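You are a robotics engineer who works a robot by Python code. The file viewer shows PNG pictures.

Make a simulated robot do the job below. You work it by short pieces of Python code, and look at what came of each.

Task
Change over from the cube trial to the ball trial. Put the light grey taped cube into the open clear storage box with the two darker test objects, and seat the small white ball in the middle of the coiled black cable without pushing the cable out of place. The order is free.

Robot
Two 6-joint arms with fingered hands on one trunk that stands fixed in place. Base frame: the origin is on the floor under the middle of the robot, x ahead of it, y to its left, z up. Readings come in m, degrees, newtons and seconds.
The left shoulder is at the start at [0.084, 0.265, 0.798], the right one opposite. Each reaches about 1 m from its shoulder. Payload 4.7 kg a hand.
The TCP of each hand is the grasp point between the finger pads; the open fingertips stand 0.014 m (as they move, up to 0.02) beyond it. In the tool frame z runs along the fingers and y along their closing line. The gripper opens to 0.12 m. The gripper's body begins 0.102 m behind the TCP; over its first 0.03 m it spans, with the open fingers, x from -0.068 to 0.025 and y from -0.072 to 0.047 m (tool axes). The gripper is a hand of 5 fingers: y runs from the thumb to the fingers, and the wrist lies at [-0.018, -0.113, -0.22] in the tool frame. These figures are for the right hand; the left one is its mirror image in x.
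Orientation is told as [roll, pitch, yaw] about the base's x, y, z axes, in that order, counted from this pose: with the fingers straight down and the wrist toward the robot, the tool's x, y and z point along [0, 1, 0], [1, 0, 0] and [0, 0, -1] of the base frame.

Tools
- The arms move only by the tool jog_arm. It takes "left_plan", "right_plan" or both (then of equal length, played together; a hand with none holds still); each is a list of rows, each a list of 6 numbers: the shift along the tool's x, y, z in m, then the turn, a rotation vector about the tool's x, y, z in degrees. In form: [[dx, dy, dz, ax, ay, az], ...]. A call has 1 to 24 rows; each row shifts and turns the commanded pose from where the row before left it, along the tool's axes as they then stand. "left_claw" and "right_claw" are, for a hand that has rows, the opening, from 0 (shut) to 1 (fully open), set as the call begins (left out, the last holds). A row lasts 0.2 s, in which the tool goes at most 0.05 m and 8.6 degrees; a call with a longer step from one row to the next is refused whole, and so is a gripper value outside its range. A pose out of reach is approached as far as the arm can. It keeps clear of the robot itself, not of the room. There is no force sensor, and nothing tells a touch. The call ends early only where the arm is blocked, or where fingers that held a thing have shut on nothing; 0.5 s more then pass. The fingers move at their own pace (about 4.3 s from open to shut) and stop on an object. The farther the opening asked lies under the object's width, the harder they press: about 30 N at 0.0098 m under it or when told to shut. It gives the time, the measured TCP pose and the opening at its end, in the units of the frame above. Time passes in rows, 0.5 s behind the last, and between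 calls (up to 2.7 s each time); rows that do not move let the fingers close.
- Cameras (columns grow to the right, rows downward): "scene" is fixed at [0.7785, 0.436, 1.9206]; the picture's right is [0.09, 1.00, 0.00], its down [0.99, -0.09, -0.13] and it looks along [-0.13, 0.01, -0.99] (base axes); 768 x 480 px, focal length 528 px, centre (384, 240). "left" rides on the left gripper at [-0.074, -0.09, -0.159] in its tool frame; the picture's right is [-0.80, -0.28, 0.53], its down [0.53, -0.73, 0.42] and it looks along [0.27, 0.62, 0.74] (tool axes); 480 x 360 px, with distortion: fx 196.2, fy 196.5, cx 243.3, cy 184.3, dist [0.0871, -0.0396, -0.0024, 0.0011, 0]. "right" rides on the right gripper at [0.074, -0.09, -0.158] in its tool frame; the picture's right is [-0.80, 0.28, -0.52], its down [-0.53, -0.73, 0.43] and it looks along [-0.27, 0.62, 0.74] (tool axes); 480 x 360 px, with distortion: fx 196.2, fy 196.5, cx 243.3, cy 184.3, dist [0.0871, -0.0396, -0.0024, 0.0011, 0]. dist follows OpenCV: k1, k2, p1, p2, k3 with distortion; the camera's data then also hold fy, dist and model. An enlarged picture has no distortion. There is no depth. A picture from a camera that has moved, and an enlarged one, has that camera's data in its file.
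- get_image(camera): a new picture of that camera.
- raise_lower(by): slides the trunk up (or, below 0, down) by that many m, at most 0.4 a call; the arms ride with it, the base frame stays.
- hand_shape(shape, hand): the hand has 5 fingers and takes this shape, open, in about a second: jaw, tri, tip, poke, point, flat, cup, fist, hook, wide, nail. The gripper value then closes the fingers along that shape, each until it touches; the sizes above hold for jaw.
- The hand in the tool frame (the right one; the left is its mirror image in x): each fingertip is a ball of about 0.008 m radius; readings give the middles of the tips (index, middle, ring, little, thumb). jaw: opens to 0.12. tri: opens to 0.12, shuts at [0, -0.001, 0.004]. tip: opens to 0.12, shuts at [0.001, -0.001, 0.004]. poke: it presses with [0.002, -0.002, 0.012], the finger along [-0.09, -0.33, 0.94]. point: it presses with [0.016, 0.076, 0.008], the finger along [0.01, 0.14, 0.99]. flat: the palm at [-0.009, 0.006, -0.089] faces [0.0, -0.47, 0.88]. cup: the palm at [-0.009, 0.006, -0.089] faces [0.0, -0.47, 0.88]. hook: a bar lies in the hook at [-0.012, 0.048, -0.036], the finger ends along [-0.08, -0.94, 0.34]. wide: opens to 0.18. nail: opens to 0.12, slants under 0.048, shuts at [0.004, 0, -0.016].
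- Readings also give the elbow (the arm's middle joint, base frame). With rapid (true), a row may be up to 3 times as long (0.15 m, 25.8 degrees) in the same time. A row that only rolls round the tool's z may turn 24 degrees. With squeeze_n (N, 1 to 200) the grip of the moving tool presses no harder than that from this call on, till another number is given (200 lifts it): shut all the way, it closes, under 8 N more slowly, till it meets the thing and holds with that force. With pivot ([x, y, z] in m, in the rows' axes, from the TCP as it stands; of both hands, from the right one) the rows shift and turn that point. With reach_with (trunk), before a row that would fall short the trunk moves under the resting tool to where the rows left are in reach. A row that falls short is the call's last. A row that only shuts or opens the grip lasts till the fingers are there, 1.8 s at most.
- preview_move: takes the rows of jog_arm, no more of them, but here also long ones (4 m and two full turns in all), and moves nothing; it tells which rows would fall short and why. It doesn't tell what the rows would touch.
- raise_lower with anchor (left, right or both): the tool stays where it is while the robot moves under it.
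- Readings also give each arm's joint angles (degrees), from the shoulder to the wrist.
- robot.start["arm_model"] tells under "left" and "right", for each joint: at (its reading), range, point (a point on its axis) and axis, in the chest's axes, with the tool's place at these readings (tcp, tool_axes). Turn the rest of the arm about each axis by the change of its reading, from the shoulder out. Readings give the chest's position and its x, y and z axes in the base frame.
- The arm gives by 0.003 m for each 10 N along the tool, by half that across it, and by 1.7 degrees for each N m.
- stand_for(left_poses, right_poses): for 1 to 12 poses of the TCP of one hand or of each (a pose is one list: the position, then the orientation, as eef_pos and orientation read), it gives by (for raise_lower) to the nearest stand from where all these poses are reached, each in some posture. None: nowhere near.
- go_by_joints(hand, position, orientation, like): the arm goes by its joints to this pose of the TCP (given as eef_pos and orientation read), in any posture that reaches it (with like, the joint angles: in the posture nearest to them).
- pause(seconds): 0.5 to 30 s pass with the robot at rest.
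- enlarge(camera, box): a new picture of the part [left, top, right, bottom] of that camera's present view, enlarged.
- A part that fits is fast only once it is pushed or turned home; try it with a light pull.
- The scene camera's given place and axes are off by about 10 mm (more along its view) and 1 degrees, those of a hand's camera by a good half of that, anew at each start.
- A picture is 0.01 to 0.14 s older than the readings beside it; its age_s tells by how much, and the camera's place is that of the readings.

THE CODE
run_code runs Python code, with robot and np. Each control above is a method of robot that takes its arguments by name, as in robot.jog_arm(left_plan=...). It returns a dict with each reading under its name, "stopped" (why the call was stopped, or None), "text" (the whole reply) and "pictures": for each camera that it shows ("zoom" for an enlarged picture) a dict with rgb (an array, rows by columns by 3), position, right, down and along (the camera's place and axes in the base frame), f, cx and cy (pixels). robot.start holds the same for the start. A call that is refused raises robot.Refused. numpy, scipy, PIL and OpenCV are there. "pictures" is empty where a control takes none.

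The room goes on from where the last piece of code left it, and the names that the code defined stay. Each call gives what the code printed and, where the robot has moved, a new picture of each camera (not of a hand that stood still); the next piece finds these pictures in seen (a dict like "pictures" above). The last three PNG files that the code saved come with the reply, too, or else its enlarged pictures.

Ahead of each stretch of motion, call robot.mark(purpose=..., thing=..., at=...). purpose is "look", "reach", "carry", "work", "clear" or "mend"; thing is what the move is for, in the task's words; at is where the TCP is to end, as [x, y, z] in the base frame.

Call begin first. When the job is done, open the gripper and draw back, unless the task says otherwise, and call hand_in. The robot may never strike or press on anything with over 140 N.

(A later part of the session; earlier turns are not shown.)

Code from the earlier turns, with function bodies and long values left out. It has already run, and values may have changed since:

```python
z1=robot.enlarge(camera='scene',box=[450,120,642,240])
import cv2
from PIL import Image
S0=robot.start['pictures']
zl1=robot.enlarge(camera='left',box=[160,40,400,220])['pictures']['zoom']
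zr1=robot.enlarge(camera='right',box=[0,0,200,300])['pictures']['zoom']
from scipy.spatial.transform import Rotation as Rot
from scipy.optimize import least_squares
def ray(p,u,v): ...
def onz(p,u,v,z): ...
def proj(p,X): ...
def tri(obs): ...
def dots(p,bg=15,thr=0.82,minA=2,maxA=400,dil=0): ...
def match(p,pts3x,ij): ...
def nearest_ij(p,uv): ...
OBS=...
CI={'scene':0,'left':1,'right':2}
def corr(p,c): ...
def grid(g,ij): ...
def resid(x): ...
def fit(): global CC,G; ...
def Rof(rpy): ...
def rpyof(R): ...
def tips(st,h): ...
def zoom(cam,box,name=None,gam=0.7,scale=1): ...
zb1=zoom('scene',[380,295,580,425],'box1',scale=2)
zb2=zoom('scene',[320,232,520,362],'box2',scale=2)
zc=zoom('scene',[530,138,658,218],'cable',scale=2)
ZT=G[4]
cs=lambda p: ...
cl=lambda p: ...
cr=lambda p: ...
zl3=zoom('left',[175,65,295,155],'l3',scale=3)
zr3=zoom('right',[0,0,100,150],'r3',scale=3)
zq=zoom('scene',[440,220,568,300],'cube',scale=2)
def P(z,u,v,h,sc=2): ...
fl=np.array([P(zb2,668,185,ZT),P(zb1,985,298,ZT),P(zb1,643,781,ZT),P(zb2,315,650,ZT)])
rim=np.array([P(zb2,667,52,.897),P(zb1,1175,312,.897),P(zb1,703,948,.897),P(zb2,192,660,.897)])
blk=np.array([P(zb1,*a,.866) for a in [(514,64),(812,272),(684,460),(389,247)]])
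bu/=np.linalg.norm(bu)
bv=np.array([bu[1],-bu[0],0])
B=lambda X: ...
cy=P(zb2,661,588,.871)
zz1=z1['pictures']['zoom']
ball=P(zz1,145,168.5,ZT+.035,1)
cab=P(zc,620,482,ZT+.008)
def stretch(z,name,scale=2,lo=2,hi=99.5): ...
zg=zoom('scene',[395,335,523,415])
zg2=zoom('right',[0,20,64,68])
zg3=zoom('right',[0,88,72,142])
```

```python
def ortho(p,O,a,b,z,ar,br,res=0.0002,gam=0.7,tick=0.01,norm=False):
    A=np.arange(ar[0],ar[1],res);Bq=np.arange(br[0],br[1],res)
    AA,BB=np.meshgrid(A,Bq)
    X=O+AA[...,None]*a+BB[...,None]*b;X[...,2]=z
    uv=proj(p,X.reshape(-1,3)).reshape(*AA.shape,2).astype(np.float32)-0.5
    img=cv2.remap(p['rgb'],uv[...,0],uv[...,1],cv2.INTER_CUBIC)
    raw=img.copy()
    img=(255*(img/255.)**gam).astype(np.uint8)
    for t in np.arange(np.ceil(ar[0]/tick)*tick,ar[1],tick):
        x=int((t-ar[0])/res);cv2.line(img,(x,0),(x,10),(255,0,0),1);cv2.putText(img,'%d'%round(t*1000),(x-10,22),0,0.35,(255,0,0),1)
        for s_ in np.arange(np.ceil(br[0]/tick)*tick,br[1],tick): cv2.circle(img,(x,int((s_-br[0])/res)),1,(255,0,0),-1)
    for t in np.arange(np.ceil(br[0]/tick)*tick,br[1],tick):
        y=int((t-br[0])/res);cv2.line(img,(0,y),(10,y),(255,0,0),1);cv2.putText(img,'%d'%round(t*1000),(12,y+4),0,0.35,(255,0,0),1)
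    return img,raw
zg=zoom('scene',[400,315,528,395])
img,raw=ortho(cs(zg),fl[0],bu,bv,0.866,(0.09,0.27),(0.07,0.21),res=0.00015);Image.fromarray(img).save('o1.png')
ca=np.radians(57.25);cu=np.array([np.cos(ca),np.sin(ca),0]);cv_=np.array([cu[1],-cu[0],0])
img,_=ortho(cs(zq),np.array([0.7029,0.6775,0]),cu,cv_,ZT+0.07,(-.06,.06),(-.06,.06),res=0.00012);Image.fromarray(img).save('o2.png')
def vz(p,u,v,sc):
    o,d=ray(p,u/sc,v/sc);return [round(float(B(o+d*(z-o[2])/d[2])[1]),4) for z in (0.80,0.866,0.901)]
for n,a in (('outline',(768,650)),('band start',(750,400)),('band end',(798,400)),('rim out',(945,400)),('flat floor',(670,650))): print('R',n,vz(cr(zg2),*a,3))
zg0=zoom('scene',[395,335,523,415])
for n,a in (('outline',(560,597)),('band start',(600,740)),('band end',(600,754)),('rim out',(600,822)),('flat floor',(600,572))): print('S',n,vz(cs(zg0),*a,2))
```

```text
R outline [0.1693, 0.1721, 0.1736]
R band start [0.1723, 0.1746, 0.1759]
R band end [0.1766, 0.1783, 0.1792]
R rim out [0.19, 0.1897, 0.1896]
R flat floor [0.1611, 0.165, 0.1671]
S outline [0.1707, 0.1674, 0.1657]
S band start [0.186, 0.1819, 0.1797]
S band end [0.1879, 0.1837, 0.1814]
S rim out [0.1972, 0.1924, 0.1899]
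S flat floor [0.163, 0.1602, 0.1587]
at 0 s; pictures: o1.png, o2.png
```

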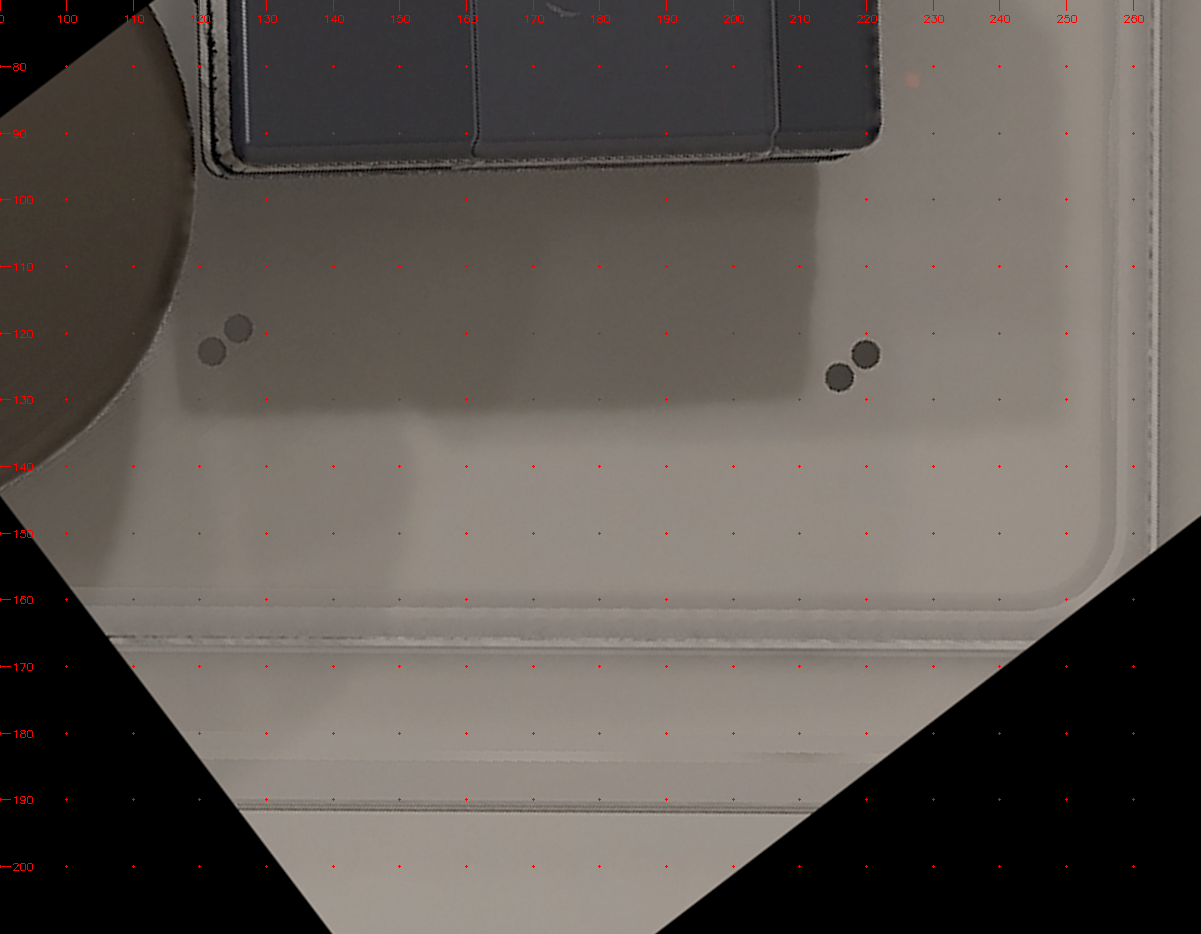

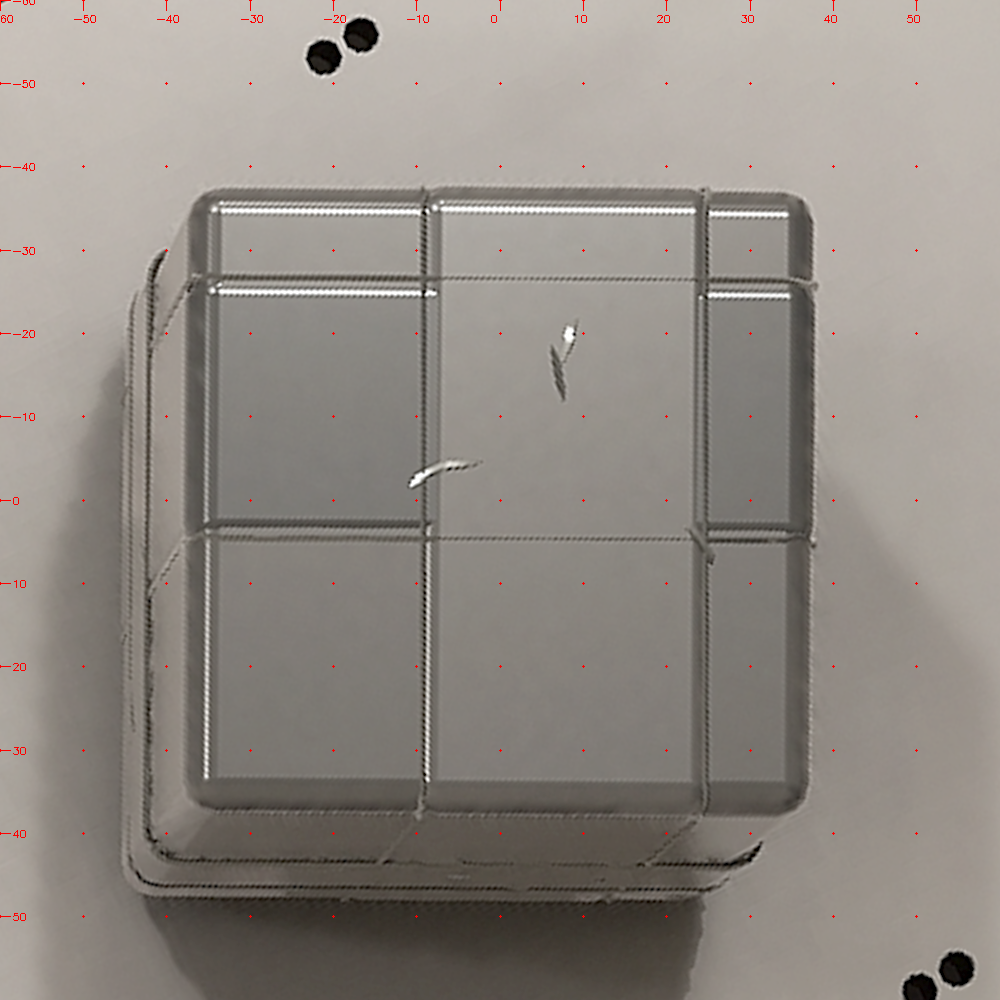

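```python
tgt=fl[0]+0.195*bu+0.1345*bv;print(tgt)
poses=[[0.488,0.673,0.838,0,0,45],[0.488,0.673,0.95,0,0,45],[0.537,0.883,0.84,0,0,55],[0.537,0.883,0.95,0,0,55],[0.703,0.677,0.85,0,0,57],[0.703,0.677,0.99,0,0,57],[tgt[0],tgt[1],0.99,0,0,47],[tgt[0],tgt[1],0.85,0,0,47]]
print(robot.stand_for(left_poses=poses)['text'])
for p in poses: print(p, robot.stand_for(left_poses=[p])['text'])
AM=robot.start['arm_model']['left']
def fk(q):
    pts=np.array(AM['point']+[AM['tcp']],float);ax=np.array(AM['axis'],float);T=np.array(AM['tool_axes'],float)
    for i in range(7):
        if i==2: continue
        R=Rot.from_rotvec(ax[i]/np.linalg.norm(ax[i])*np.radians(q[i]-AM['at'][i])).as_matrix()
        pts[i+1:]=(pts[i+1:]-pts[i])@R.T+pts[i];ax[i+1:]=ax[i+1:]@R.T;T=T@R.T
    return pts,T.T
def ik(pos,rpy,q0,ch=np.array([0.0012,0.0017,0.7934])):
    idx=[0,1,3,4,5,6];lo=np.array(AM['range'])[idx,0];hi=np.array(AM['range'])[idx,1]
    def f(x):
        q=np.zeros(7);q[idx]=x;p,R=fk(q)
        return np.r_[p[-1]+ch-pos,0.3*Rot.from_matrix(R@Rof(rpy).T).as_rotvec()]
    s=least_squares(f,np.clip(np.array(q0)[idx],lo+.01,hi-.01),bounds=(lo,hi));q=np.zeros(7);q[idx]=s.x
    return q,np.linalg.norm(s.fun),fk(q)[0]+ch
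for dz in (0,0.1,0.2,0.3,0.4):
    print('dz',dz);q=AM['at']
    for p in [[0.3372,0.487,1.0665+dz,0,0,0]]+poses:
        q,e,pt=ik(np.array(p[:3]),p[3:],q,np.array([0.0012,0.0017,0.7934+dz]));print(np.round(p,2),np.round(q),round(e,4),'elbow',np.round(pt[3],2))
```

```text
[0.9045 0.534  0.7989]
by: None
[0.488, 0.673, 0.838, 0, 0, 45] by: -0.1
[0.488, 0.673, 0.95, 0, 0, 45] by: 0.0
[0.537, 0.883, 0.84, 0, 0, 55] by: 0.2
[0.537, 0.883, 0.95, 0, 0, 55] by: 0.3
[0.703, 0.677, 0.85, 0, 0, 57] by: 0.2
[0.703, 0.677, 0.99, 0, 0, 57] by: 0.4
[np.float64(0.9045129780950152), np.float64(0.5340264775552841), 0.99, 0, 0, 47] by: None
[np.float64(0.9045129780950152), np.float64(0.5340264775552841), 0.85, 0, 0, 47] by: None
dz 0
[0.34 0.49 1.07 0.   0.   0.  ] [ 40. 137.   0.  95. 133. -88.  15.] 0.0 elbow [-0.03  0.56  1.08]
[ 0.49  0.67  0.84  0.    0.   45.  ] [ 22. 110.   0. 100.  83. -88.  57.] 0.0062 elbow [0.1  0.66 0.95]
[ 0.49  0.67  0.95  0.    0.   45.  ] [  7. 133.   0.  86. 107. -74.  45.] 0.0 elbow [0.08 0.58 1.09]
[ 0.54  0.88  0.84  0.    0.   55.  ] [-41. 137.   0.  46. 140. -53.  19.] 0.0 elbow [0.22 0.58 1.04]
[ 0.54  0.88  0.95  0.    0.   55.  ] [-57. 143.   0.  10. 162. -75.   4.] 0.0085 elbow [0.28 0.56 1.01]
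[ 0.7   0.68  0.85  0.    0.   57.  ] [-30. 147.   0.  75. 126. -39.  54.] 0.0846 elbow [0.22 0.51 1.11]
[ 0.7   0.68  0.99  0.    0.   57.  ] [-22. 147.   0.  66. 132. -49.  43.] 0.1145 elbow [0.19 0.51 1.13]
[ 0.9   0.53  0.99  0.    0.   47.  ] [-22. 147.   0.  79. 144. -22.  35.] 0.2794 elbow [0.19 0.51 1.12]
[ 0.9   0.53  0.85  0.    0.   47.  ] [-29. 147.   0.  85. 138. -14.  42.] 0.2613 elbow [0.22 0.51 1.11]
dz 0.1
[0.34 0.49 1.17 0.   0.   0.  ] [ 40. 137.   0.  95. 133. -88.  15.] 0.0 elbow [-0.03  0.56  1.18]
[ 0.49  0.67  0.84  0.    0.   45.  ] [  7. 110.   0. 106.  78. -77.  66.] 0.0209 elbow [0.1  0.67 1.05]
[ 0.49  0.67  0.95  0.    0.   45.  ] [ 23. 110.   0.  99.  83. -89.  56.] 0.003 elbow [0.1  0.66 1.05]
[ 0.54  0.88  0.84  0.    0.   55.  ] [ 33.  87.   0.  64.  54. -87.  32.] 0.0 elbow [0.19 0.68 0.91]
[ 0.54  0.88  0.95  0.    0.   55.  ] [ 58.  83.   0.  53.  38. -99.  18.] 0.0 elbow [0.25 0.65 0.96]
[ 0.7   0.68  0.85  0.    0.   57.  ] [  59.   57.    0.   71.   19. -110.   39.] 0.0 elbow [0.38 0.57 0.85]
[ 0.7   0.68  0.99  0.    0.   57.  ] [  79.   57.    0.   56.    8. -113.   27.] 0.0 elbow [0.42 0.53 0.96]
[ 0.9   0.53  0.99  0.    0.   47.  ] [102.  38.   0.  10.  -6. -80.  30.] 0.0386 elbow [0.48 0.37 1.07]
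[ 0.9   0.53  0.85  0.    0.   47.  ] [ 92.  35.   0.  10.  -3. -74.  33.] 0.0084 elbow [0.49 0.37 1.  ]
dz 0.2
[0.34 0.49 1.27 0.   0.   0.  ] [ 40. 137.   0.  95. 133. -88.  15.] 0.0 elbow [-0.03  0.56  1.28]
[ 0.49  0.67  0.84  0.    0.   45.  ] [-10. 110.   0. 111.  69. -63.  77.] 0.0129 elbow [0.1  0.67 1.14]
[ 0.49  0.67  0.95  0.    0.   45.  ] [  9. 110.   0. 105.  79. -78.  65.] 0.0202 elbow [0.1  0.67 1.15]
[ 0.54  0.88  0.84  0.    0.   55.  ] [ 20.  84.   0.  69.  56. -77.  39.] 0.0 elbow [0.16 0.69 0.98]
[ 0.54  0.88  0.95  0.    0.   55.  ] [ 35.  86.   0.  64.  53. -88.  31.] 0.0 elbow [0.19 0.68 1.02]
[ 0.7   0.68  0.85  0.    0.   57.  ] [  47.   55.    0.   76.   20. -104.   45.] 0.0 elbow [0.35 0.58 0.89]
[ 0.7   0.68  0.99  0.    0.   57.  ] [  64.   58.    0.   68.   17. -112.   36.] 0.0 elbow [0.4  0.56 0.98]
[ 0.9   0.53  0.99  0.    0.   47.  ] [ 95.  36.   0.  10.  -4. -76.  32.] 0.0153 elbow [0.49 0.37 1.12]
[ 0.9   0.53  0.85  0.    0.   47.  ] [ 81.  34.   0.  20.  -1. -74.  35.] 0.0 elbow [0.5  0.39 1.02]
dz 0.3
[0.34 0.49 1.37 0.   0.   0.  ] [ 40. 137.   0.  95. 133. -88.  15.] 0.0 elbow [-0.03  0.56  1.38]
[ 0.49  0.67  0.84  0.    0.   45.  ] [ -7.  91.   0. 114.  52. -71.  75.] 0.0 elbow [0.08 0.69 1.1 ]
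[ 0.49  0.67  0.95  0.    0.   45.  ] [ -8. 110.   0. 111.  70. -64.  76.] 0.0152 elbow [0.1  0.67 1.24]
[ 0.54  0.88  0.84  0.    0.   55.  ] [ 14.  78.   0.  70.  51. -70.  41.] 0.0 elbow [0.16 0.68 1.02]
[ 0.54  0.88  0.95  0.    0.   55.  ] [ 21.  85.   0.  69.  56. -78.  38.] 0.0 elbow [0.16 0.69 1.08]
[ 0.7   0.68  0.85  0.    0.   57.  ] [ 39.  52.   0.  77.  19. -96.  48.] 0.0 elbow [0.33 0.57 0.93]
[ 0.7   0.68  0.99  0.    0.   57.  ] [  52.   56.    0.   75.   20. -107.   43.] 0.0 elbow [0.37 0.58 1.01]
[ 0.9   0.53  0.99  0.    0.   47.  ] [ 88.  34.   0.  10.  -3. -71.  34.] 0.0008 elbow [0.5  0.37 1.17]
[ 0.9   0.53  0.85  0.    0.   47.  ] [ 73.  31.   0.  21.  -1. -68.  38.] 0.0 elbow [0.5  0.39 1.05]
dz 0.4
[0.34 0.49 1.47 0.   0.   0.  ] [ 40. 137.   0.  95. 133. -88.  15.] 0.0 elbow [-0.03  0.56  1.48]
[ 0.49  0.67  0.84  0.    0.   45.  ] [ -6.  72.   0. 110.  38. -75.  67.] 0.0 elbow [0.07 0.67 1.06]
[ 0.49  0.67  0.95  0.    0.   45.  ] [ -8.  93.   0. 114.  54. -69.  76.] 0.0 elbow [0.08 0.69 1.22]
[ 0.54  0.88  0.84  0.    0.   55.  ] [ 12.  70.   0.  65.  44. -63.  41.] 0.0 elbow [0.16 0.66 1.06]
[ 0.54  0.88  0.95  0.    0.   55.  ] [ 14.  79.   0.  70.  52. -70.  41.] 0.0 elbow [0.16 0.68 1.13]
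[ 0.7   0.68  0.85  0.    0.   57.  ] [ 33.  47.   0.  73.  15. -86.  50.] 0.0 elbow [0.31 0.55 0.98]
[ 0.7   0.68  0.99  0.    0.   57.  ] [ 42.  53.   0.  77.  20. -99.  47.] 0.0 elbow [0.34 0.58 1.05]
[ 0.9   0.53  0.99  0.    0.   47.  ] [ 75.  32.   0.  23.  -1. -72.  37.] 0.0 elbow [0.5  0.39 1.17]
[ 0.9   0.53  0.85  0.    0.   47.  ] [ 71.  29.   0.  10.  -3. -54.  42.] 0.007 elbow [0.5  0.37 1.13]
at 0 s; pictures: scene
```

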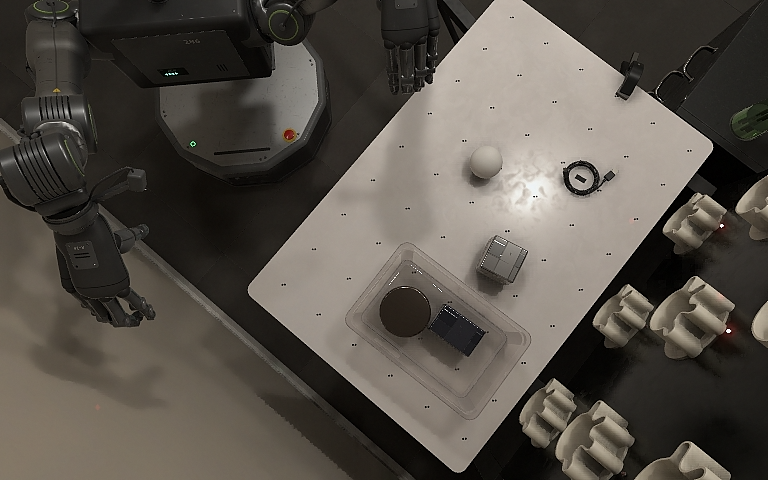

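```python
def Rt(yaw,tx=0,ty=0): return Rof([0,0,yaw])@Rot.from_euler('y',ty,degrees=True).as_matrix()@Rot.from_euler('x',tx,degrees=True).as_matrix()
print(Rt(47,-10)[:,2],Rt(47,0,-10)[:,2])
def smin(q):
    p0,R0_=fk(q);J=[]
    for i in (0,1,3,4,5,6):
        q2=np.array(q,float);q2[i]+=0.1;p,R=fk(q2);J.append(np.r_[p[-1]-p0[-1],0.3*Rot.from_matrix(R@R0_.T).as_rotvec()]/np.radians(.1))
    J=np.array(J);return np.linalg.svd(J)[1][-1]*np.sign(np.linalg.det(J))
tgt=fl[0]+0.188*bu+0.1345*bv;print(tgt,smin(AM['at']))
for tx,ty in ((0,0),(-5,0),(-10,0),(0,-10),(-5,-10),(-10,-10)):
    o=[float(a) for a in rpyof(Rt(48,tx,ty))]
    print(tx,ty,robot.stand_for(left_poses=[[float(tgt[0]),float(tgt[1]),z]+o for z in (0.85,0.97)])['text'])
    for dz in (0.2,0.25,0.3,0.35):
        out=[]
        for z in (0.97,0.85):
            q,e,pt=ik(np.r_[tgt[:2],z],o,[70,35,0,40,0,-75,35],np.array([0.0012,0.0017,0.7934+dz]));out.append((np.round(q),round(e,4),round(smin(q),3)))
        print('   ',dz,*[' '.join(map(str,a)) for a in out])
```

```text
[ 0.1184  0.127  -0.9848] [ 0.127  -0.1184 -0.9848]
[0.8998 0.5289 0.7989] -0.08747540550289713
0 0 by: None
    0.2 [ 94.  35.   0.  10.  -4. -76.  33.] 0.0077 0.0 [ 78.  33.   0.  26.  -1. -79.  37.] 0.0 0.036
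    0.25 [ 90.  34.   0.  10.  -4. -74.  35.] 0.0002 0.0 [ 73.  32.   0.  28.  -1. -77.  38.] 0.0 0.041
    0.3 [ 80.  34.   0.  25.  -1. -79.  36.] 0.0 0.032 [ 70.  31.   0.  27.  -1. -72.  40.] 0.0 0.039
    0.35 [ 75.  33.   0.  28.  -1. -78.  38.] 0.0 0.04 [ 69.  30.   0.  22.  -2. -66.  42.] 0.0 0.027
-5 0 by: None
    0.2 [ 86.  35.   0.  26.  -5. -82.  34.] 0.0 0.035 [ 72.  33.   0.  39.  -3. -82.  38.] 0.0 0.065
    0.25 [ 79.  34.   0.  34.  -4. -84.  36.] 0.0 0.053 [ 68.  31.   0.  40.  -4. -79.  40.] 0.0 0.067
    0.3 [ 74.  33.   0.  38.  -4. -83.  38.] 0.0 0.062 [ 65.  30.   0.  39.  -4. -75.  42.] 0.0 0.066
    0.35 [ 69.  32.   0.  40.  -4. -80.  39.] 0.0 0.067 [ 63.  29.   0.  35.  -6. -69.  44.] 0.0 0.059
-10 0 by: None
    0.2 [ 80.  34.   0.  39.  -7. -86.  35.] 0.0 0.064 [ 68.  32.   0.  47.  -7. -82.  40.] 0.0 0.084
    0.25 [ 74.  33.   0.  44.  -6. -85.  37.] 0.0 0.076 [ 64.  31.   0.  47.  -7. -79.  42.] 0.0 0.086
    0.3 [ 70.  32.   0.  47.  -6. -83.  39.] 0.0 0.083 [ 61.  29.   0.  46.  -8. -75.  44.] 0.0 0.084
    0.35 [ 66.  31.   0.  47.  -7. -80.  41.] 0.0 0.086 [ 59.  28.   0.  43. -10. -70.  46.] 0.0 0.078
0 -10 by: None
    0.2 [ 84.  38.   0.  29.   7. -83.  37.] 0.0 0.041 [ 70.  36.   0.  41.   9. -81.  41.] 0.0 0.069
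    0.25 [ 77.  38.   0.  36.   8. -84.  39.] 0.0 0.058 [ 66.  35.   0.  42.   9. -78.  42.] 0.0 0.072
    0.3 [ 72.  37.   0.  40.   9. -82.  40.] 0.0 0.067 [ 63.  34.   0.  41.   8. -74.  43.] 0.0 0.071
    0.35 [ 67.  35.   0.  42.   9. -79.  42.] 0.0 0.072 [ 60.  32.   0.  38.   8. -68.  44.] 0.0 0.066
-5 -10 by: None
    0.2 [ 79.  38.   0.  41.   5. -86.  39.] 0.0 0.068 [ 66.  35.   0.  49.   5. -82.  43.] 0.0 0.088
    0.25 [ 73.  37.   0.  46.   5. -85.  41.] 0.0 0.079 [ 62.  34.   0.  49.   5. -78.  45.] 0.0 0.091
    0.3 [ 68.  36.   0.  48.   5. -83.  43.] 0.0 0.086 [ 59.  33.   0.  48.   4. -74.  46.] 0.0 0.09
    0.35 [ 64.  35.   0.  49.   5. -80.  44.] 0.0 0.09 [ 57.  31.   0.  46.   3. -69.  47.] 0.0 0.085
-10 -10 by: 0.3
    0.2 [ 75.  37.   0.  49.   2. -86.  41.] 0.0 0.087 [ 63.  34.   0.  55.   2. -81.  45.] 0.0 0.104
    0.25 [ 70.  36.   0.  53.   2. -85.  43.] 0.0 0.096 [ 59.  33.   0.  55.   1. -77.  47.] 0.0 0.106
    0.3 [ 65.  35.   0.  55.   2. -82.  45.] 0.0 0.102 [ 56.  32.   0.  54.  -0. -73.  49.] 0.0 0.105
    0.35 [ 61.  34.   0.  55.   1. -79.  46.] 0.0 0.105 [ 54.  30.   0.  51.  -2. -68.  50.] 0.0 0.1
at 0 s; pictures: scene
```

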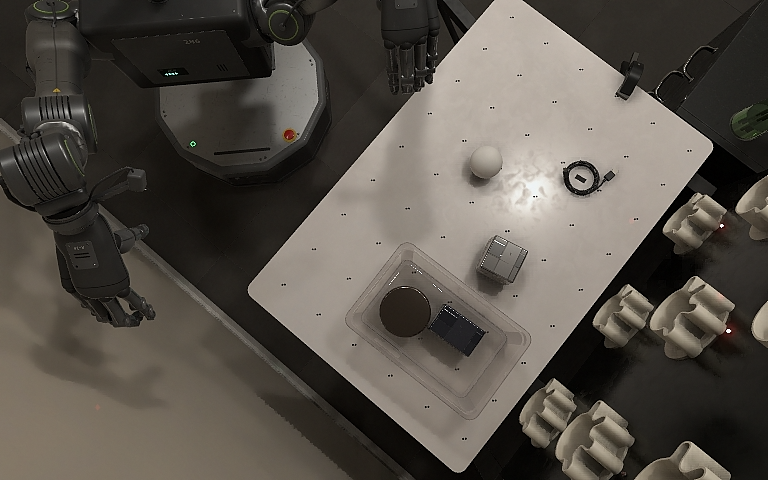

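```python
ST=robot.start
def row(p0,R0_,p1,R1): return [float(a) for a in np.r_[R0_.T@(np.array(p1)-p0),np.degrees(Rot.from_matrix(R0_.T@R1).as_rotvec())]]
def cur(): return np.array(ST['left_eef_pos']),Rof(ST['left_orientation'])
for z,tx,ty in ((0.97,0,0),(0.85,0,0),(0.97,-5,-5),(0.85,-5,-5)):
    print(z,tx,ty,robot.preview_move(left_plan=[row(*cur(),np.r_[tgt[:2],z],Rt(48,tx,ty))])['text'])
rng=np.random.default_rng(0)
def allik(pos,rpy,dz,n=25):
    S=[]
    for _ in range(n):
        q0=np.array([rng.uniform(*r) for r in AM['range']])
        q,e,pt=ik(np.array(pos),rpy,q0,np.array([0.0012,0.0017,0.7934+dz]))
        if e<1e-4 and not any(abs(q-s).max()<1 for s in S): S.append(q)
    return S
for yaw in (10,25,40,55):
    for pos in ([0.488,0.673,0.98],[0.488,0.673,0.92],[0.488,0.673,0.838],[0.537,0.883,0.90],[0.537,0.883,0.84]):
        print(yaw,pos,[(np.round(q).astype(int).tolist(),round(float(smin(q)),3)) for q in allik(pos,[0,0,yaw],0.3,12)])
```

```text
0.97 0 0 left hand would fall short: row 1 (row 1: joint 2 at its end (1 is at the shoulder); short by 0.458 m and 38.0 degrees; the last pose is in reach with the trunk moved by 0.25 m; with reach_with the robot looks for a place from which the rows are in reach)
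left fingertips at the last pose, as now bent (base frame): [[0.949, 0.572, 0.969], [0.934, 0.586, 0.968], [0.92, 0.6, 0.973], [0.905, 0.611, 0.995], [0.852, 0.475, 0.97]]
0.85 0 0 left hand would fall short: row 1 (row 1: joint 2 at its end (1 is at the shoulder); short by 0.447 m and 35.0 degrees; the last pose is in reach with the trunk moved by 0.15 m; with reach_with the robot looks for a place from which the rows are in reach)
left fingertips at the last pose, as now bent (base frame): [[0.949, 0.573, 0.849], [0.934, 0.586, 0.848], [0.92, 0.6, 0.853], [0.905, 0.611, 0.875], [0.852, 0.476, 0.85]]
0.97 -5 -5 left hand would fall short: row 1 (row 1: joint 2 at its end (1 is at the shoulder); short by 0.442 m and 37.0 degrees; the last pose is in reach with the trunk moved by 0.15 m; with reach_with the robot looks for a place from which the rows are in reach)
left fingertips at the last pose, as now bent (base frame): [[0.948, 0.573, 0.975], [0.934, 0.586, 0.973], [0.919, 0.6, 0.976], [0.902, 0.61, 0.996], [0.853, 0.475, 0.964]]
0.85 -5 -5 left hand would fall short: row 1 (row 1: joint 2 at its end (1 is at the shoulder); short by 0.429 m and 35.0 degrees; another posture of the arm reaches the last pose; with reach_with the robot looks for a place from which the rows are in reach)
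left fingertips at the last pose, as now bent (base frame): [[0.949, 0.573, 0.855], [0.934, 0.586, 0.853], [0.919, 0.6, 0.856], [0.902, 0.611, 0.876], [0.853, 0.476, 0.844]]
10 [0.488, 0.673, 0.98] []
10 [0.488, 0.673, 0.92] []
10 [0.488, 0.673, 0.838] []
10 [0.537, 0.883, 0.9] [([20, 83, 0, 52, 88, -67, -24], 0.06), ([20, 83, 0, 52, -92, 67, 156], -0.06)]
10 [0.537, 0.883, 0.84] [([17, 79, 0, 52, -93, 63, 155], -0.065), ([17, 79, 0, 52, 87, -63, -25], 0.065)]
25 [0.488, 0.673, 0.98] []
25 [0.488, 0.673, 0.92] []
25 [0.488, 0.673, 0.838] [([-23, 105, 0, 110, 61, -40, 62], 0.017), ([-23, 105, 0, 110, -118, 40, -118], -0.016), ([-33, 115, 0, 109, 58, -28, 74], -0.016), ([-33, 115, 0, 109, -122, 28, -106], 0.016)]
25 [0.537, 0.883, 0.9] [([15, 85, 0, 61, 79, -63, 0], 0.067)]
25 [0.537, 0.883, 0.84] [([12, 80, 0, 61, 76, -59, 0], 0.074)]
40 [0.488, 0.673, 0.98] []
40 [0.488, 0.673, 0.92] []
40 [0.488, 0.673, 0.838] [([-41, 126, 0, 111, -131, 31, -75], 0.042), ([-11, 94, 0, 113, 54, -64, 72], 0.046), ([-11, 94, 0, 113, -126, 63, -108], -0.046), ([-41, 126, 0, 111, 49, -31, 106], -0.041)]
40 [0.537, 0.883, 0.9] [([14, 84, 0, 67, -113, 66, -158], -0.072), ([14, 84, 0, 67, 67, -66, 22], 0.072), ([-66, 136, 0, 61, -2, 21, 163], 0.034)]
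40 [0.537, 0.883, 0.84] [([11, 80, 0, 67, 63, -62, 23], 0.081), ([11, 80, 0, 67, -117, 62, -157], -0.081)]
55 [0.488, 0.673, 0.98] []
55 [0.488, 0.673, 0.92] [([-3, 101, 0, 114, 62, -77, 85], 0.024), ([-20, 119, 0, 113, 67, -57, 95], -0.027)]
55 [0.488, 0.673, 0.838] [([-1, 85, 0, 114, -132, 84, -100], -0.064), ([-46, 135, 0, 112, -128, 35, -56], 0.063), ([-46, 135, 0, 112, 52, -35, 124], -0.063), ([-1, 85, 0, 114, 48, -84, 80], 0.064)]
55 [0.537, 0.883, 0.9] [([17, 82, 0, 70, 55, -74, 40], 0.078), ([-64, 138, 0, 64, -34, 20, -153], 0.03), ([17, 82, 0, 70, -125, 74, -140], -0.078), ([-64, 138, 0, 64, 146, -20, 27], -0.03)]
55 [0.537, 0.883, 0.84] [([14, 78, 0, 70, -129, 70, -139], -0.088), ([14, 78, 0, 70, 51, -70, 41], 0.088)]
at 0 s; pictures: scene
```

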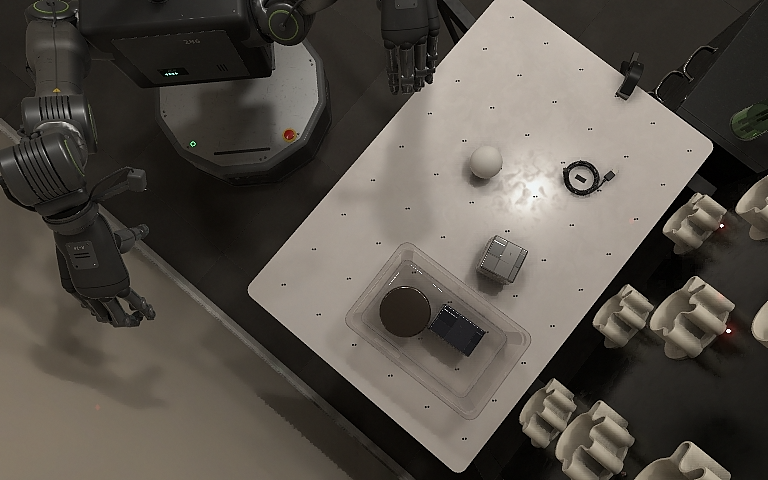

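```python
CH0=np.array([0.0012,0.0017,0.7934])
res=[]
for dz in (0.3,0.35):
  for yaw in (45,60,75):
    for tx in (0,10):
        for ty in (-10,0,10,20):
            o=rpyof(Rt(yaw,tx,ty));q=[20,70,0,100,40,-85,60];out=[];m=1
            for pos in ([0.488,0.673,0.838],[0.488,0.673,0.96],[0.537,0.883,0.84]):
                q,e,_=ik(np.array(pos),o,q,CH0+[0,0,dz]);s_=smin(q) if e<1e-4 else -1;m=min(m,s_);out.append(np.round(q).astype(int).tolist())
            res.append((round(float(m),3),dz,yaw,tx,ty,out))
for r in sorted(res,reverse=True)[:36]:print(r)
```

```text
(0.076, 0.35, 60, 10, 10, [[11, 68, 0, 104, 41, -106, 66], [19, 79, 0, 105, 54, -113, 67], [29, 67, 0, 54, 35, -84, 32]])
(0.071, 0.35, 45, 0, 20, [[9, 64, 0, 112, 26, -105, 49], [16, 77, 0, 114, 42, -110, 53], [18, 68, 0, 70, 31, -76, 26]])
(0.069, 0.35, 60, 0, 10, [[8, 66, 0, 111, 31, -105, 68], [15, 80, 0, 112, 47, -110, 71], [19, 69, 0, 67, 33, -79, 41]])
(0.066, 0.35, 45, 10, 10, [[8, 71, 0, 105, 46, -96, 55], [14, 84, 0, 106, 60, -100, 57], [25, 69, 0, 56, 43, -78, 19]])
(0.064, 0.35, 75, 10, 0, [[7, 72, 0, 105, 47, -101, 86], [14, 85, 0, 106, 61, -105, 89], [25, 70, 0, 56, 41, -82, 50]])
(0.064, 0.35, 75, 0, 0, [[6, 68, 0, 111, 34, -105, 87], [13, 82, 0, 113, 50, -109, 91], [18, 70, 0, 68, 34, -80, 60]])
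(0.064, 0.3, 45, 0, 20, [[11, 70, 0, 114, 33, -107, 51], [21, 81, 0, 113, 47, -113, 52], [20, 72, 0, 71, 34, -80, 25]])
(0.062, 0.3, 60, 0, 10, [[11, 72, 0, 112, 38, -108, 70], [20, 84, 0, 111, 51, -113, 70], [21, 73, 0, 69, 36, -82, 40]])
(0.059, 0.3, 45, 10, 10, [[10, 77, 0, 106, 52, -98, 57], [18, 88, 0, 105, 64, -103, 56], [27, 72, 0, 58, 45, -82, 18]])
(0.057, 0.3, 75, 10, 0, [[9, 77, 0, 106, 53, -103, 88], [18, 88, 0, 105, 65, -108, 87], [27, 73, 0, 57, 42, -87, 49]])
(0.056, 0.3, 75, 0, 0, [[9, 74, 0, 113, 41, -107, 90], [17, 87, 0, 112, 55, -111, 90], [20, 74, 0, 69, 37, -83, 59]])
(0.052, 0.35, 60, 10, 0, [[3, 76, 0, 106, 51, -90, 75], [7, 91, 0, 107, 67, -91, 77], [23, 71, 0, 56, 48, -76, 35]])
(0.051, 0.35, 45, 0, 10, [[2, 72, 0, 113, 37, -91, 61], [6, 90, 0, 114, 55, -91, 66], [15, 72, 0, 69, 43, -69, 29]])
(0.043, 0.35, 60, 0, 0, [[0, 74, 0, 113, 39, -91, 80], [3, 93, 0, 114, 57, -88, 85], [14, 73, 0, 68, 44, -70, 47]])
(0.04, 0.3, 60, 10, 0, [[5, 82, 0, 107, 58, -91, 76], [10, 96, 0, 105, 72, -92, 76], [25, 74, 0, 57, 50, -81, 35]])
(0.036, 0.3, 45, 0, 10, [[4, 79, 0, 114, 44, -92, 63], [8, 96, 0, 113, 61, -90, 66], [16, 76, 0, 70, 46, -72, 29]])
(0.035, 0.35, 45, 10, 0, [[0, 79, 0, 105, 56, -79, 62], [0, 98, 0, 106, 74, -75, 64], [22, 72, 0, 53, 57, -72, 17]])
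(0.034, 0.35, 75, 0, -10, [[-2, 75, 0, 115, 38, -91, 100], [-2, 97, 0, 117, 57, -85, 108], [10, 74, 0, 71, 43, -69, 68]])
(0.022, 0.3, 60, 0, 0, [[1, 82, 0, 114, 46, -90, 83], [3, 102, 0, 113, 65, -84, 86], [15, 77, 0, 70, 47, -73, 46]])
(0.02, 0.35, 75, 10, -10, [[-2, 79, 0, 109, 52, -84, 97], [-6, 103, 0, 109, 72, -74, 101], [17, 74, 0, 60, 53, -73, 56]])
(-1.0, 0.35, 75, 10, 20, [[15, 64, 0, 97, 36, -115, 68], [16, 81, 0, 103, 56, -115, 76], [41, 61, 0, 40, 14, -91, 36]])
(-1.0, 0.35, 75, 10, 10, [[15, 65, 0, 101, 38, -115, 76], [18, 80, 0, 103, 56, -115, 81], [33, 65, 0, 49, 28, -89, 43]])
(-1.0, 0.35, 75, 0, 20, [[14, 61, 0, 102, 23, -115, 66], [15, 80, 0, 109, 47, -115, 76], [32, 61, 0, 56, 12, -92, 43]])
(-1.0, 0.35, 75, 0, 10, [[12, 62, 0, 107, 27, -115, 75], [16, 79, 0, 110, 47, -115, 82], [25, 66, 0, 63, 24, -87, 51]])
(-1.0, 0.35, 60, 10, 20, [[16, 62, 0, 101, 31, -115, 56], [19, 78, 0, 105, 51, -115, 62], [34, 63, 0, 51, 22, -88, 27]])
(-1.0, 0.35, 60, 10, -10, [[-7, 84, 0, 107, 57, -71, 83], [-14, 110, 0, 106, 79, -57, 86], [17, 74, 0, 56, 62, -68, 36]])
(-1.0, 0.35, 60, 0, 20, [[14, 59, 0, 108, 20, -115, 55], [17, 77, 0, 111, 41, -115, 62], [25, 65, 0, 65, 21, -85, 35]])
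(-1.0, 0.35, 60, 0, -10, [[-9, 82, 0, 114, 43, -73, 92], [-15, 110, 0, 114, 62, -60, 102], [7, 76, 0, 69, 55, -59, 50]])
(-1.0, 0.35, 45, 10, 20, [[14, 63, 0, 105, 33, -110, 46], [21, 75, 0, 106, 47, -115, 49], [28, 66, 0, 58, 30, -83, 17]])
(-1.0, 0.35, 45, 10, -10, [[-10, 86, 0, 104, 65, -60, 65], [-16, 110, 0, 102, 87, -50, 64], [20, 74, 0, 49, 70, -67, 14]])
(-1.0, 0.35, 45, 0, 0, [[-6, 81, 0, 112, 45, -74, 71], [-14, 110, 0, 113, 65, -59, 81], [11, 75, 0, 66, 56, -61, 29]])
(-1.0, 0.35, 45, 0, -10, [[-16, 89, 0, 111, 49, -55, 81], [-17, 110, 0, 109, 68, -49, 83], [7, 77, 0, 63, 69, -53, 26]])
(-1.0, 0.3, 75, 10, 20, [[15, 71, 0, 100, 45, -115, 72], [18, 87, 0, 104, 63, -115, 78], [44, 63, 0, 42, 14, -96, 34]])
(-1.0, 0.3, 75, 10, 10, [[16, 71, 0, 102, 46, -115, 78], [21, 85, 0, 103, 62, -115, 81], [36, 68, 0, 51, 28, -93, 42]])
(-1.0, 0.3, 75, 10, -10, [[-3, 88, 0, 110, 59, -82, 99], [-5, 110, 0, 107, 80, -72, 99], [18, 77, 0, 62, 55, -76, 56]])
(-1.0, 0.3, 75, 0, 20, [[13, 69, 0, 106, 34, -115, 71], [16, 87, 0, 110, 54, -115, 77], [34, 64, 0, 58, 13, -96, 41]])
at 0 s; pictures: none, as the robot has not moved
```

```python
q=AM['at']
for dz in np.arange(0,0.351,0.05):
    q,e,pt=ik(np.array([0.3372,0.487,1.0665]),[0,0,0],q,CH0+[0,0,dz]);print(round(dz,2),np.round(q),round(e,4),round(smin(q),3),pt[3])
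qa=q
Rb=Rt(48,0,12);ob=rpyof(Rb);print(ob)
qb,e,pt=ik(np.array([0.488,0.673,0.95]),ob,[20,70,0,100,40,-85,60],CH0+[0,0,.35]);print(qb,e,smin(qb))
for nm,q0 in (('anch',qa),('ride',np.array(AM['at']))):
    for t in np.linspace(0,1,6):
        p,R=fk(q0+(qb-q0)*t);print(nm,p[-1]+CH0+[0,0,.35],rpyof(R))
print([onz(cs(S0['scene']),*a,0) for a in ((0,120),(415,480))])
```

```text
0.0 [ 40. 137.   0.  95. 133. -88.  15.] 0.0 -0.084 [-0.0273  0.5645  1.085 ]
0.05 [ 52. 123.   0. 105. 122. -96.  27.] 0.0 -0.039 [0.0155 0.6285 1.0662]
0.1 [  61.  110.    0.  112.  115. -107.   38.] 0.0218 -0.0 [0.0845 0.6586 1.0697]
0.15 [  56.  110.    0.  118.  114. -103.   41.] 0.0482 -0.0 [0.0871 0.6591 1.1182]
0.2 [ 50. 110.   0. 125. 111. -98.  45.] 0.0699 -0.0 [0.0899 0.6598 1.1661]
0.25 [ 43. 110.   0. 132. 107. -93.  50.] 0.0857 -0.0 [0.093  0.6607 1.2131]
0.3 [ 34. 110.   0. 139. 100. -86.  56.] 0.0952 -0.0 [0.0961 0.662  1.2591]
0.35 [ 23. 110.   0. 144.  90. -79.  61.] 0.0981 -0.0 [0.0985 0.6634 1.3044]
[12.  0. 48.]
[  9.9727  83.5901   0.     114.0954  49.2554 -99.3412  64.1208] 3.8235657744304057e-10 0.0628206783299896
anch [0.3878 0.4305 1.0678] [8.6582 7.2717 4.2564]
anch [0.4306 0.4703 1.0624] [ 8.3941  3.8853 11.0177]
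anch [0.4641 0.517  1.0483] [ 8.2701  1.5477 19.0244]
anch [0.4859 0.5684 1.0248] [ 8.6013  0.256  28.0311]
anch [0.4943 0.6215 0.9916] [ 9.7399 -0.1526 37.7737]
anch [0.488 0.673 0.95 ] [12.  0. 48.]
ride [0.3311 0.4831 1.4227] [ 0.212  -0.2693  0.0167]
ride [0.3885 0.5503 1.3332] [ 3.1785  6.3953 10.8556]
ride [0.4329 0.6036 1.2368] [ 7.5112  9.3557 21.2393]
ride [0.4643 0.6418 1.1377] [11.3106  8.701  30.8201]
ride [0.4827 0.6647 1.0405] [13.0739  5.216  39.5365]
ride [0.488 0.673 0.95 ] [12.  0. 48.]
[array([-0.0813, -0.9898,  0.    ]), array([1.3792, 0.4682, 0.    ])]
at 0 s; pictures: none, as the robot has not moved
```

```python
L=lambda a:[float(x) for x in a]
ball=P(zz1,145,168.5,ZT+.0357,1)
pre=ball-Rb@np.array([0.003,0,0.11])
robot.mark(purpose='reach',thing='small white ball',at=L(pre))
r=robot.raise_lower(by=0.35);print(r['stopped'],r['left_eef_pos'],r['chest position'])
ST=robot.go_by_joints(hand='left',position=L(pre),orientation=L(ob),like=L(qb));print(ST['text'])
```

```text
None [0.3364, 0.4872, 1.4184] [0.0035, 0.0025, 1.1428]
time: 9.8
left_eef_pos: [0.5077, 0.6553, 0.9427]
left_orientation: [12.0, 0.2, 47.8]
left_finger_gap: 0.1196
left_shape: jaw
left_fingertips: [[-0.0069, 0.0683, 0.0043], [0.0134, 0.068, 0.0054], [0.0331, 0.0686, 0.0001], [0.0511, 0.0668, -0.0216], [0.0006, -0.069, 0.003]]
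left_joint angles: [15.7, 76.9, 0.0, 114.7, 44.4, -106.8, 61.2]
left_elbow: [0.1666, 0.6767, 1.0608]
right_eef_pos: [0.6887, 0.0459, 1.4442]
right_orientation: [-0.1, 0.1, -0.1]
right_finger_gap: 0.1196
right_shape: jaw
right_fingertips: [[0.0066, 0.068, 0.0048], [-0.0132, 0.0682, 0.0045], [-0.0329, 0.0689, -0.0003], [-0.0514, 0.0668, -0.0221], [-0.0009, -0.0688, 0.0029]]
right_joint angles: [125.2, 7.4, 0.0, 31.3, 14.3, -115.2, 26.8]
right_elbow: [0.4133, -0.1091, 1.4124]
trunk travel left (down, up): [-0.619, 0.321]
chest position: [0.0051, 0.0041, 1.1418]
chest axes: [[1.0, 0.0, -0.0038], [0.0, 1.0, -0.0028], [0.0038, 0.0028, 1.0]]
at 10 s; pictures: scene, right, left
```

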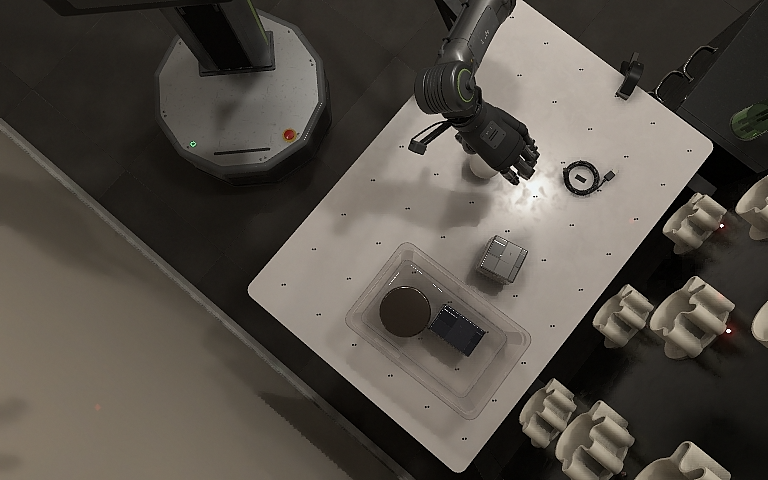

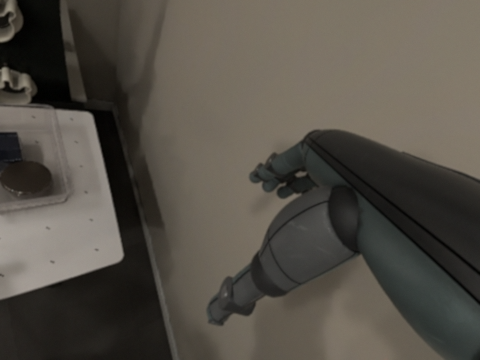

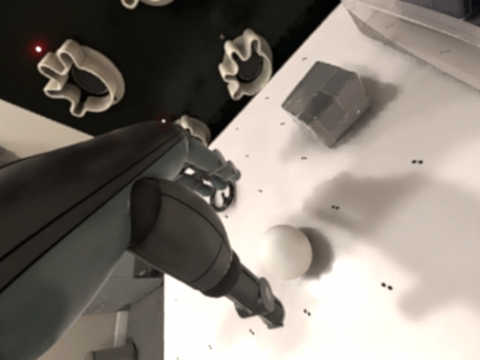

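```python
ALL=np.array([(i,j) for i in range(9) for j in range(6)])
def addobs(cam,p,tol=4,bg=15,thr=0.88,show=None):
    q=corr(p,CC[CI[cam]]);X=grid(G,ALL);c=(X-q['position']);cosv=(c@q['along'])/np.linalg.norm(c,axis=1)
    uv=proj(q,X);dd=dots(p,bg=bg,thr=thr,dil=1);o=[];g=p['rgb'].mean(2)
    for k,u,cv in zip(ALL,uv,cosv):
        if cv<0.55 or not(6<u[0]<474 and 6<u[1]<354): continue
        d=np.linalg.norm(dd[:,:2]-u,axis=1);j=d.argmin()
        x,y=int(dd[j,0]),int(dd[j,1]);w=g[max(y-8,0):y+9,max(x-8,0):x+9];bd=np.r_[w[0],w[-1],w[:,0],w[:,-1]]
        if d[j]<tol and bd.min()>0.68*bd.max(): o.append((k,dd[j,:2]))
    print(cam,len(o),[(k.tolist(),np.round(u-proj(q,grid(G,k))[0],1).tolist()) for k,u in o])
    OBS.append((cam,p,o))
S1=dict(seen)
addobs('left',S1['left']);addobs('right',S1['right'],bg=11,thr=0.92)
s=fit();ZT=G[4]
zl4=zoom('left',[230,205,350,295],'l4',gam=1.5,scale=3)
zl5=zoom('left',[265,55,395,152],'l5',gam=1,scale=3)
ball=P(zz1,145,168.5,ZT+.0357,1);print(ball)
img=np.array(Image.open('l4.png'))
def drawball(img,q,c,r,sc):
    d=c-q['position'];D=np.linalg.norm(d);d/=D;a=np.cross(d,[0,0,1]);a/=np.linalg.norm(a);b=np.cross(d,a)
    t=np.linspace(0,2*np.pi,60)[:,None];rr=r*D/np.sqrt(D*D-r*r)
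    for u in proj(q,c+rr*(np.cos(t)*a+np.sin(t)*b)): cv2.circle(img,(int(u[0]*sc),int(u[1]*sc)),2,(255,0,0),-1)
drawball(img,cl(zl4),ball,.0357,3);Image.fromarray(img).save('l4.png')
def drawbox(img,q,c,R,h,sc,col=(255,0,0)):
    V=np.array([[a,b,c_] for a in (-1,1) for b in (-1,1) for c_ in (-1,1)]);uv=proj(q,c+(V*h)@R.T)*sc
    for i in range(8):
        for j in range(i):
            if abs(V[i]-V[j]).sum()==2: cv2.line(img,tuple(map(int,uv[i])),tuple(map(int,uv[j])),col,1,cv2.LINE_AA)
top=np.array([P(zq,*a,ZT+.072) for a in [(670,174),(1064,372),(874,764),(478,562)]]);cube=np.r_[top.mean(0)[:2],ZT+.037];print(cube)
e=top[1]-top[0]+top[2]-top[3];cyaw=np.degrees(np.arctan2(e[1],e[0]));print(cyaw)
Rz=lambda a:Rot.from_euler('z',a,degrees=True).as_matrix()
img=np.array(Image.open('l5.png'));drawbox(img,cl(zl5),cube,Rz(cyaw),.0372,3);Image.fromarray(img).save('l5.png')
```

```text
left 9 [([1, 1], [0.3, 2.5]), ([2, 1], [0.4, 2.8]), ([3, 1], [0.4, 3.0]), ([3, 3], [0.4, 2.5]), ([3, 4], [0.4, 2.3]), ([4, 1], [0.5, 3.8]), ([4, 2], [0.5, 3.2]), ([4, 3], [0.4, 2.9]), ([4, 4], [0.4, 2.6])]
right 9 [([7, 0], [1.0, -0.3]), ([7, 1], [0.7, -0.3]), ([7, 5], [0.4, -0.2]), ([8, 0], [0.9, -0.2]), ([8, 1], [0.7, -0.1]), ([8, 2], [0.6, -0.1]), ([8, 3], [0.7, -0.1]), ([8, 4], [0.5, -0.1]), ([8, 5], [0.4, -0.1])]
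grid [ 0.1411  0.7754 -0.7819  0.0999  0.7976] sd [0.0007 0.0005 0.002  0.0002 0.0015]
[[ -1.14   1.69 -19.55  -0.07  -0.62  -0.28]
 [ -1.77  -0.41   5.49   0.02   0.39  -0.56]
 [  1.34  -0.13   2.83   0.05  -0.6   -0.57]]
rms 0.5978545735975164 max 1.9384347538422326
[0.4868 0.6706 0.8333]
[0.701  0.6763 0.8346]
57.537285506277286
at 10 s; pictures: l4.png, l5.png
```

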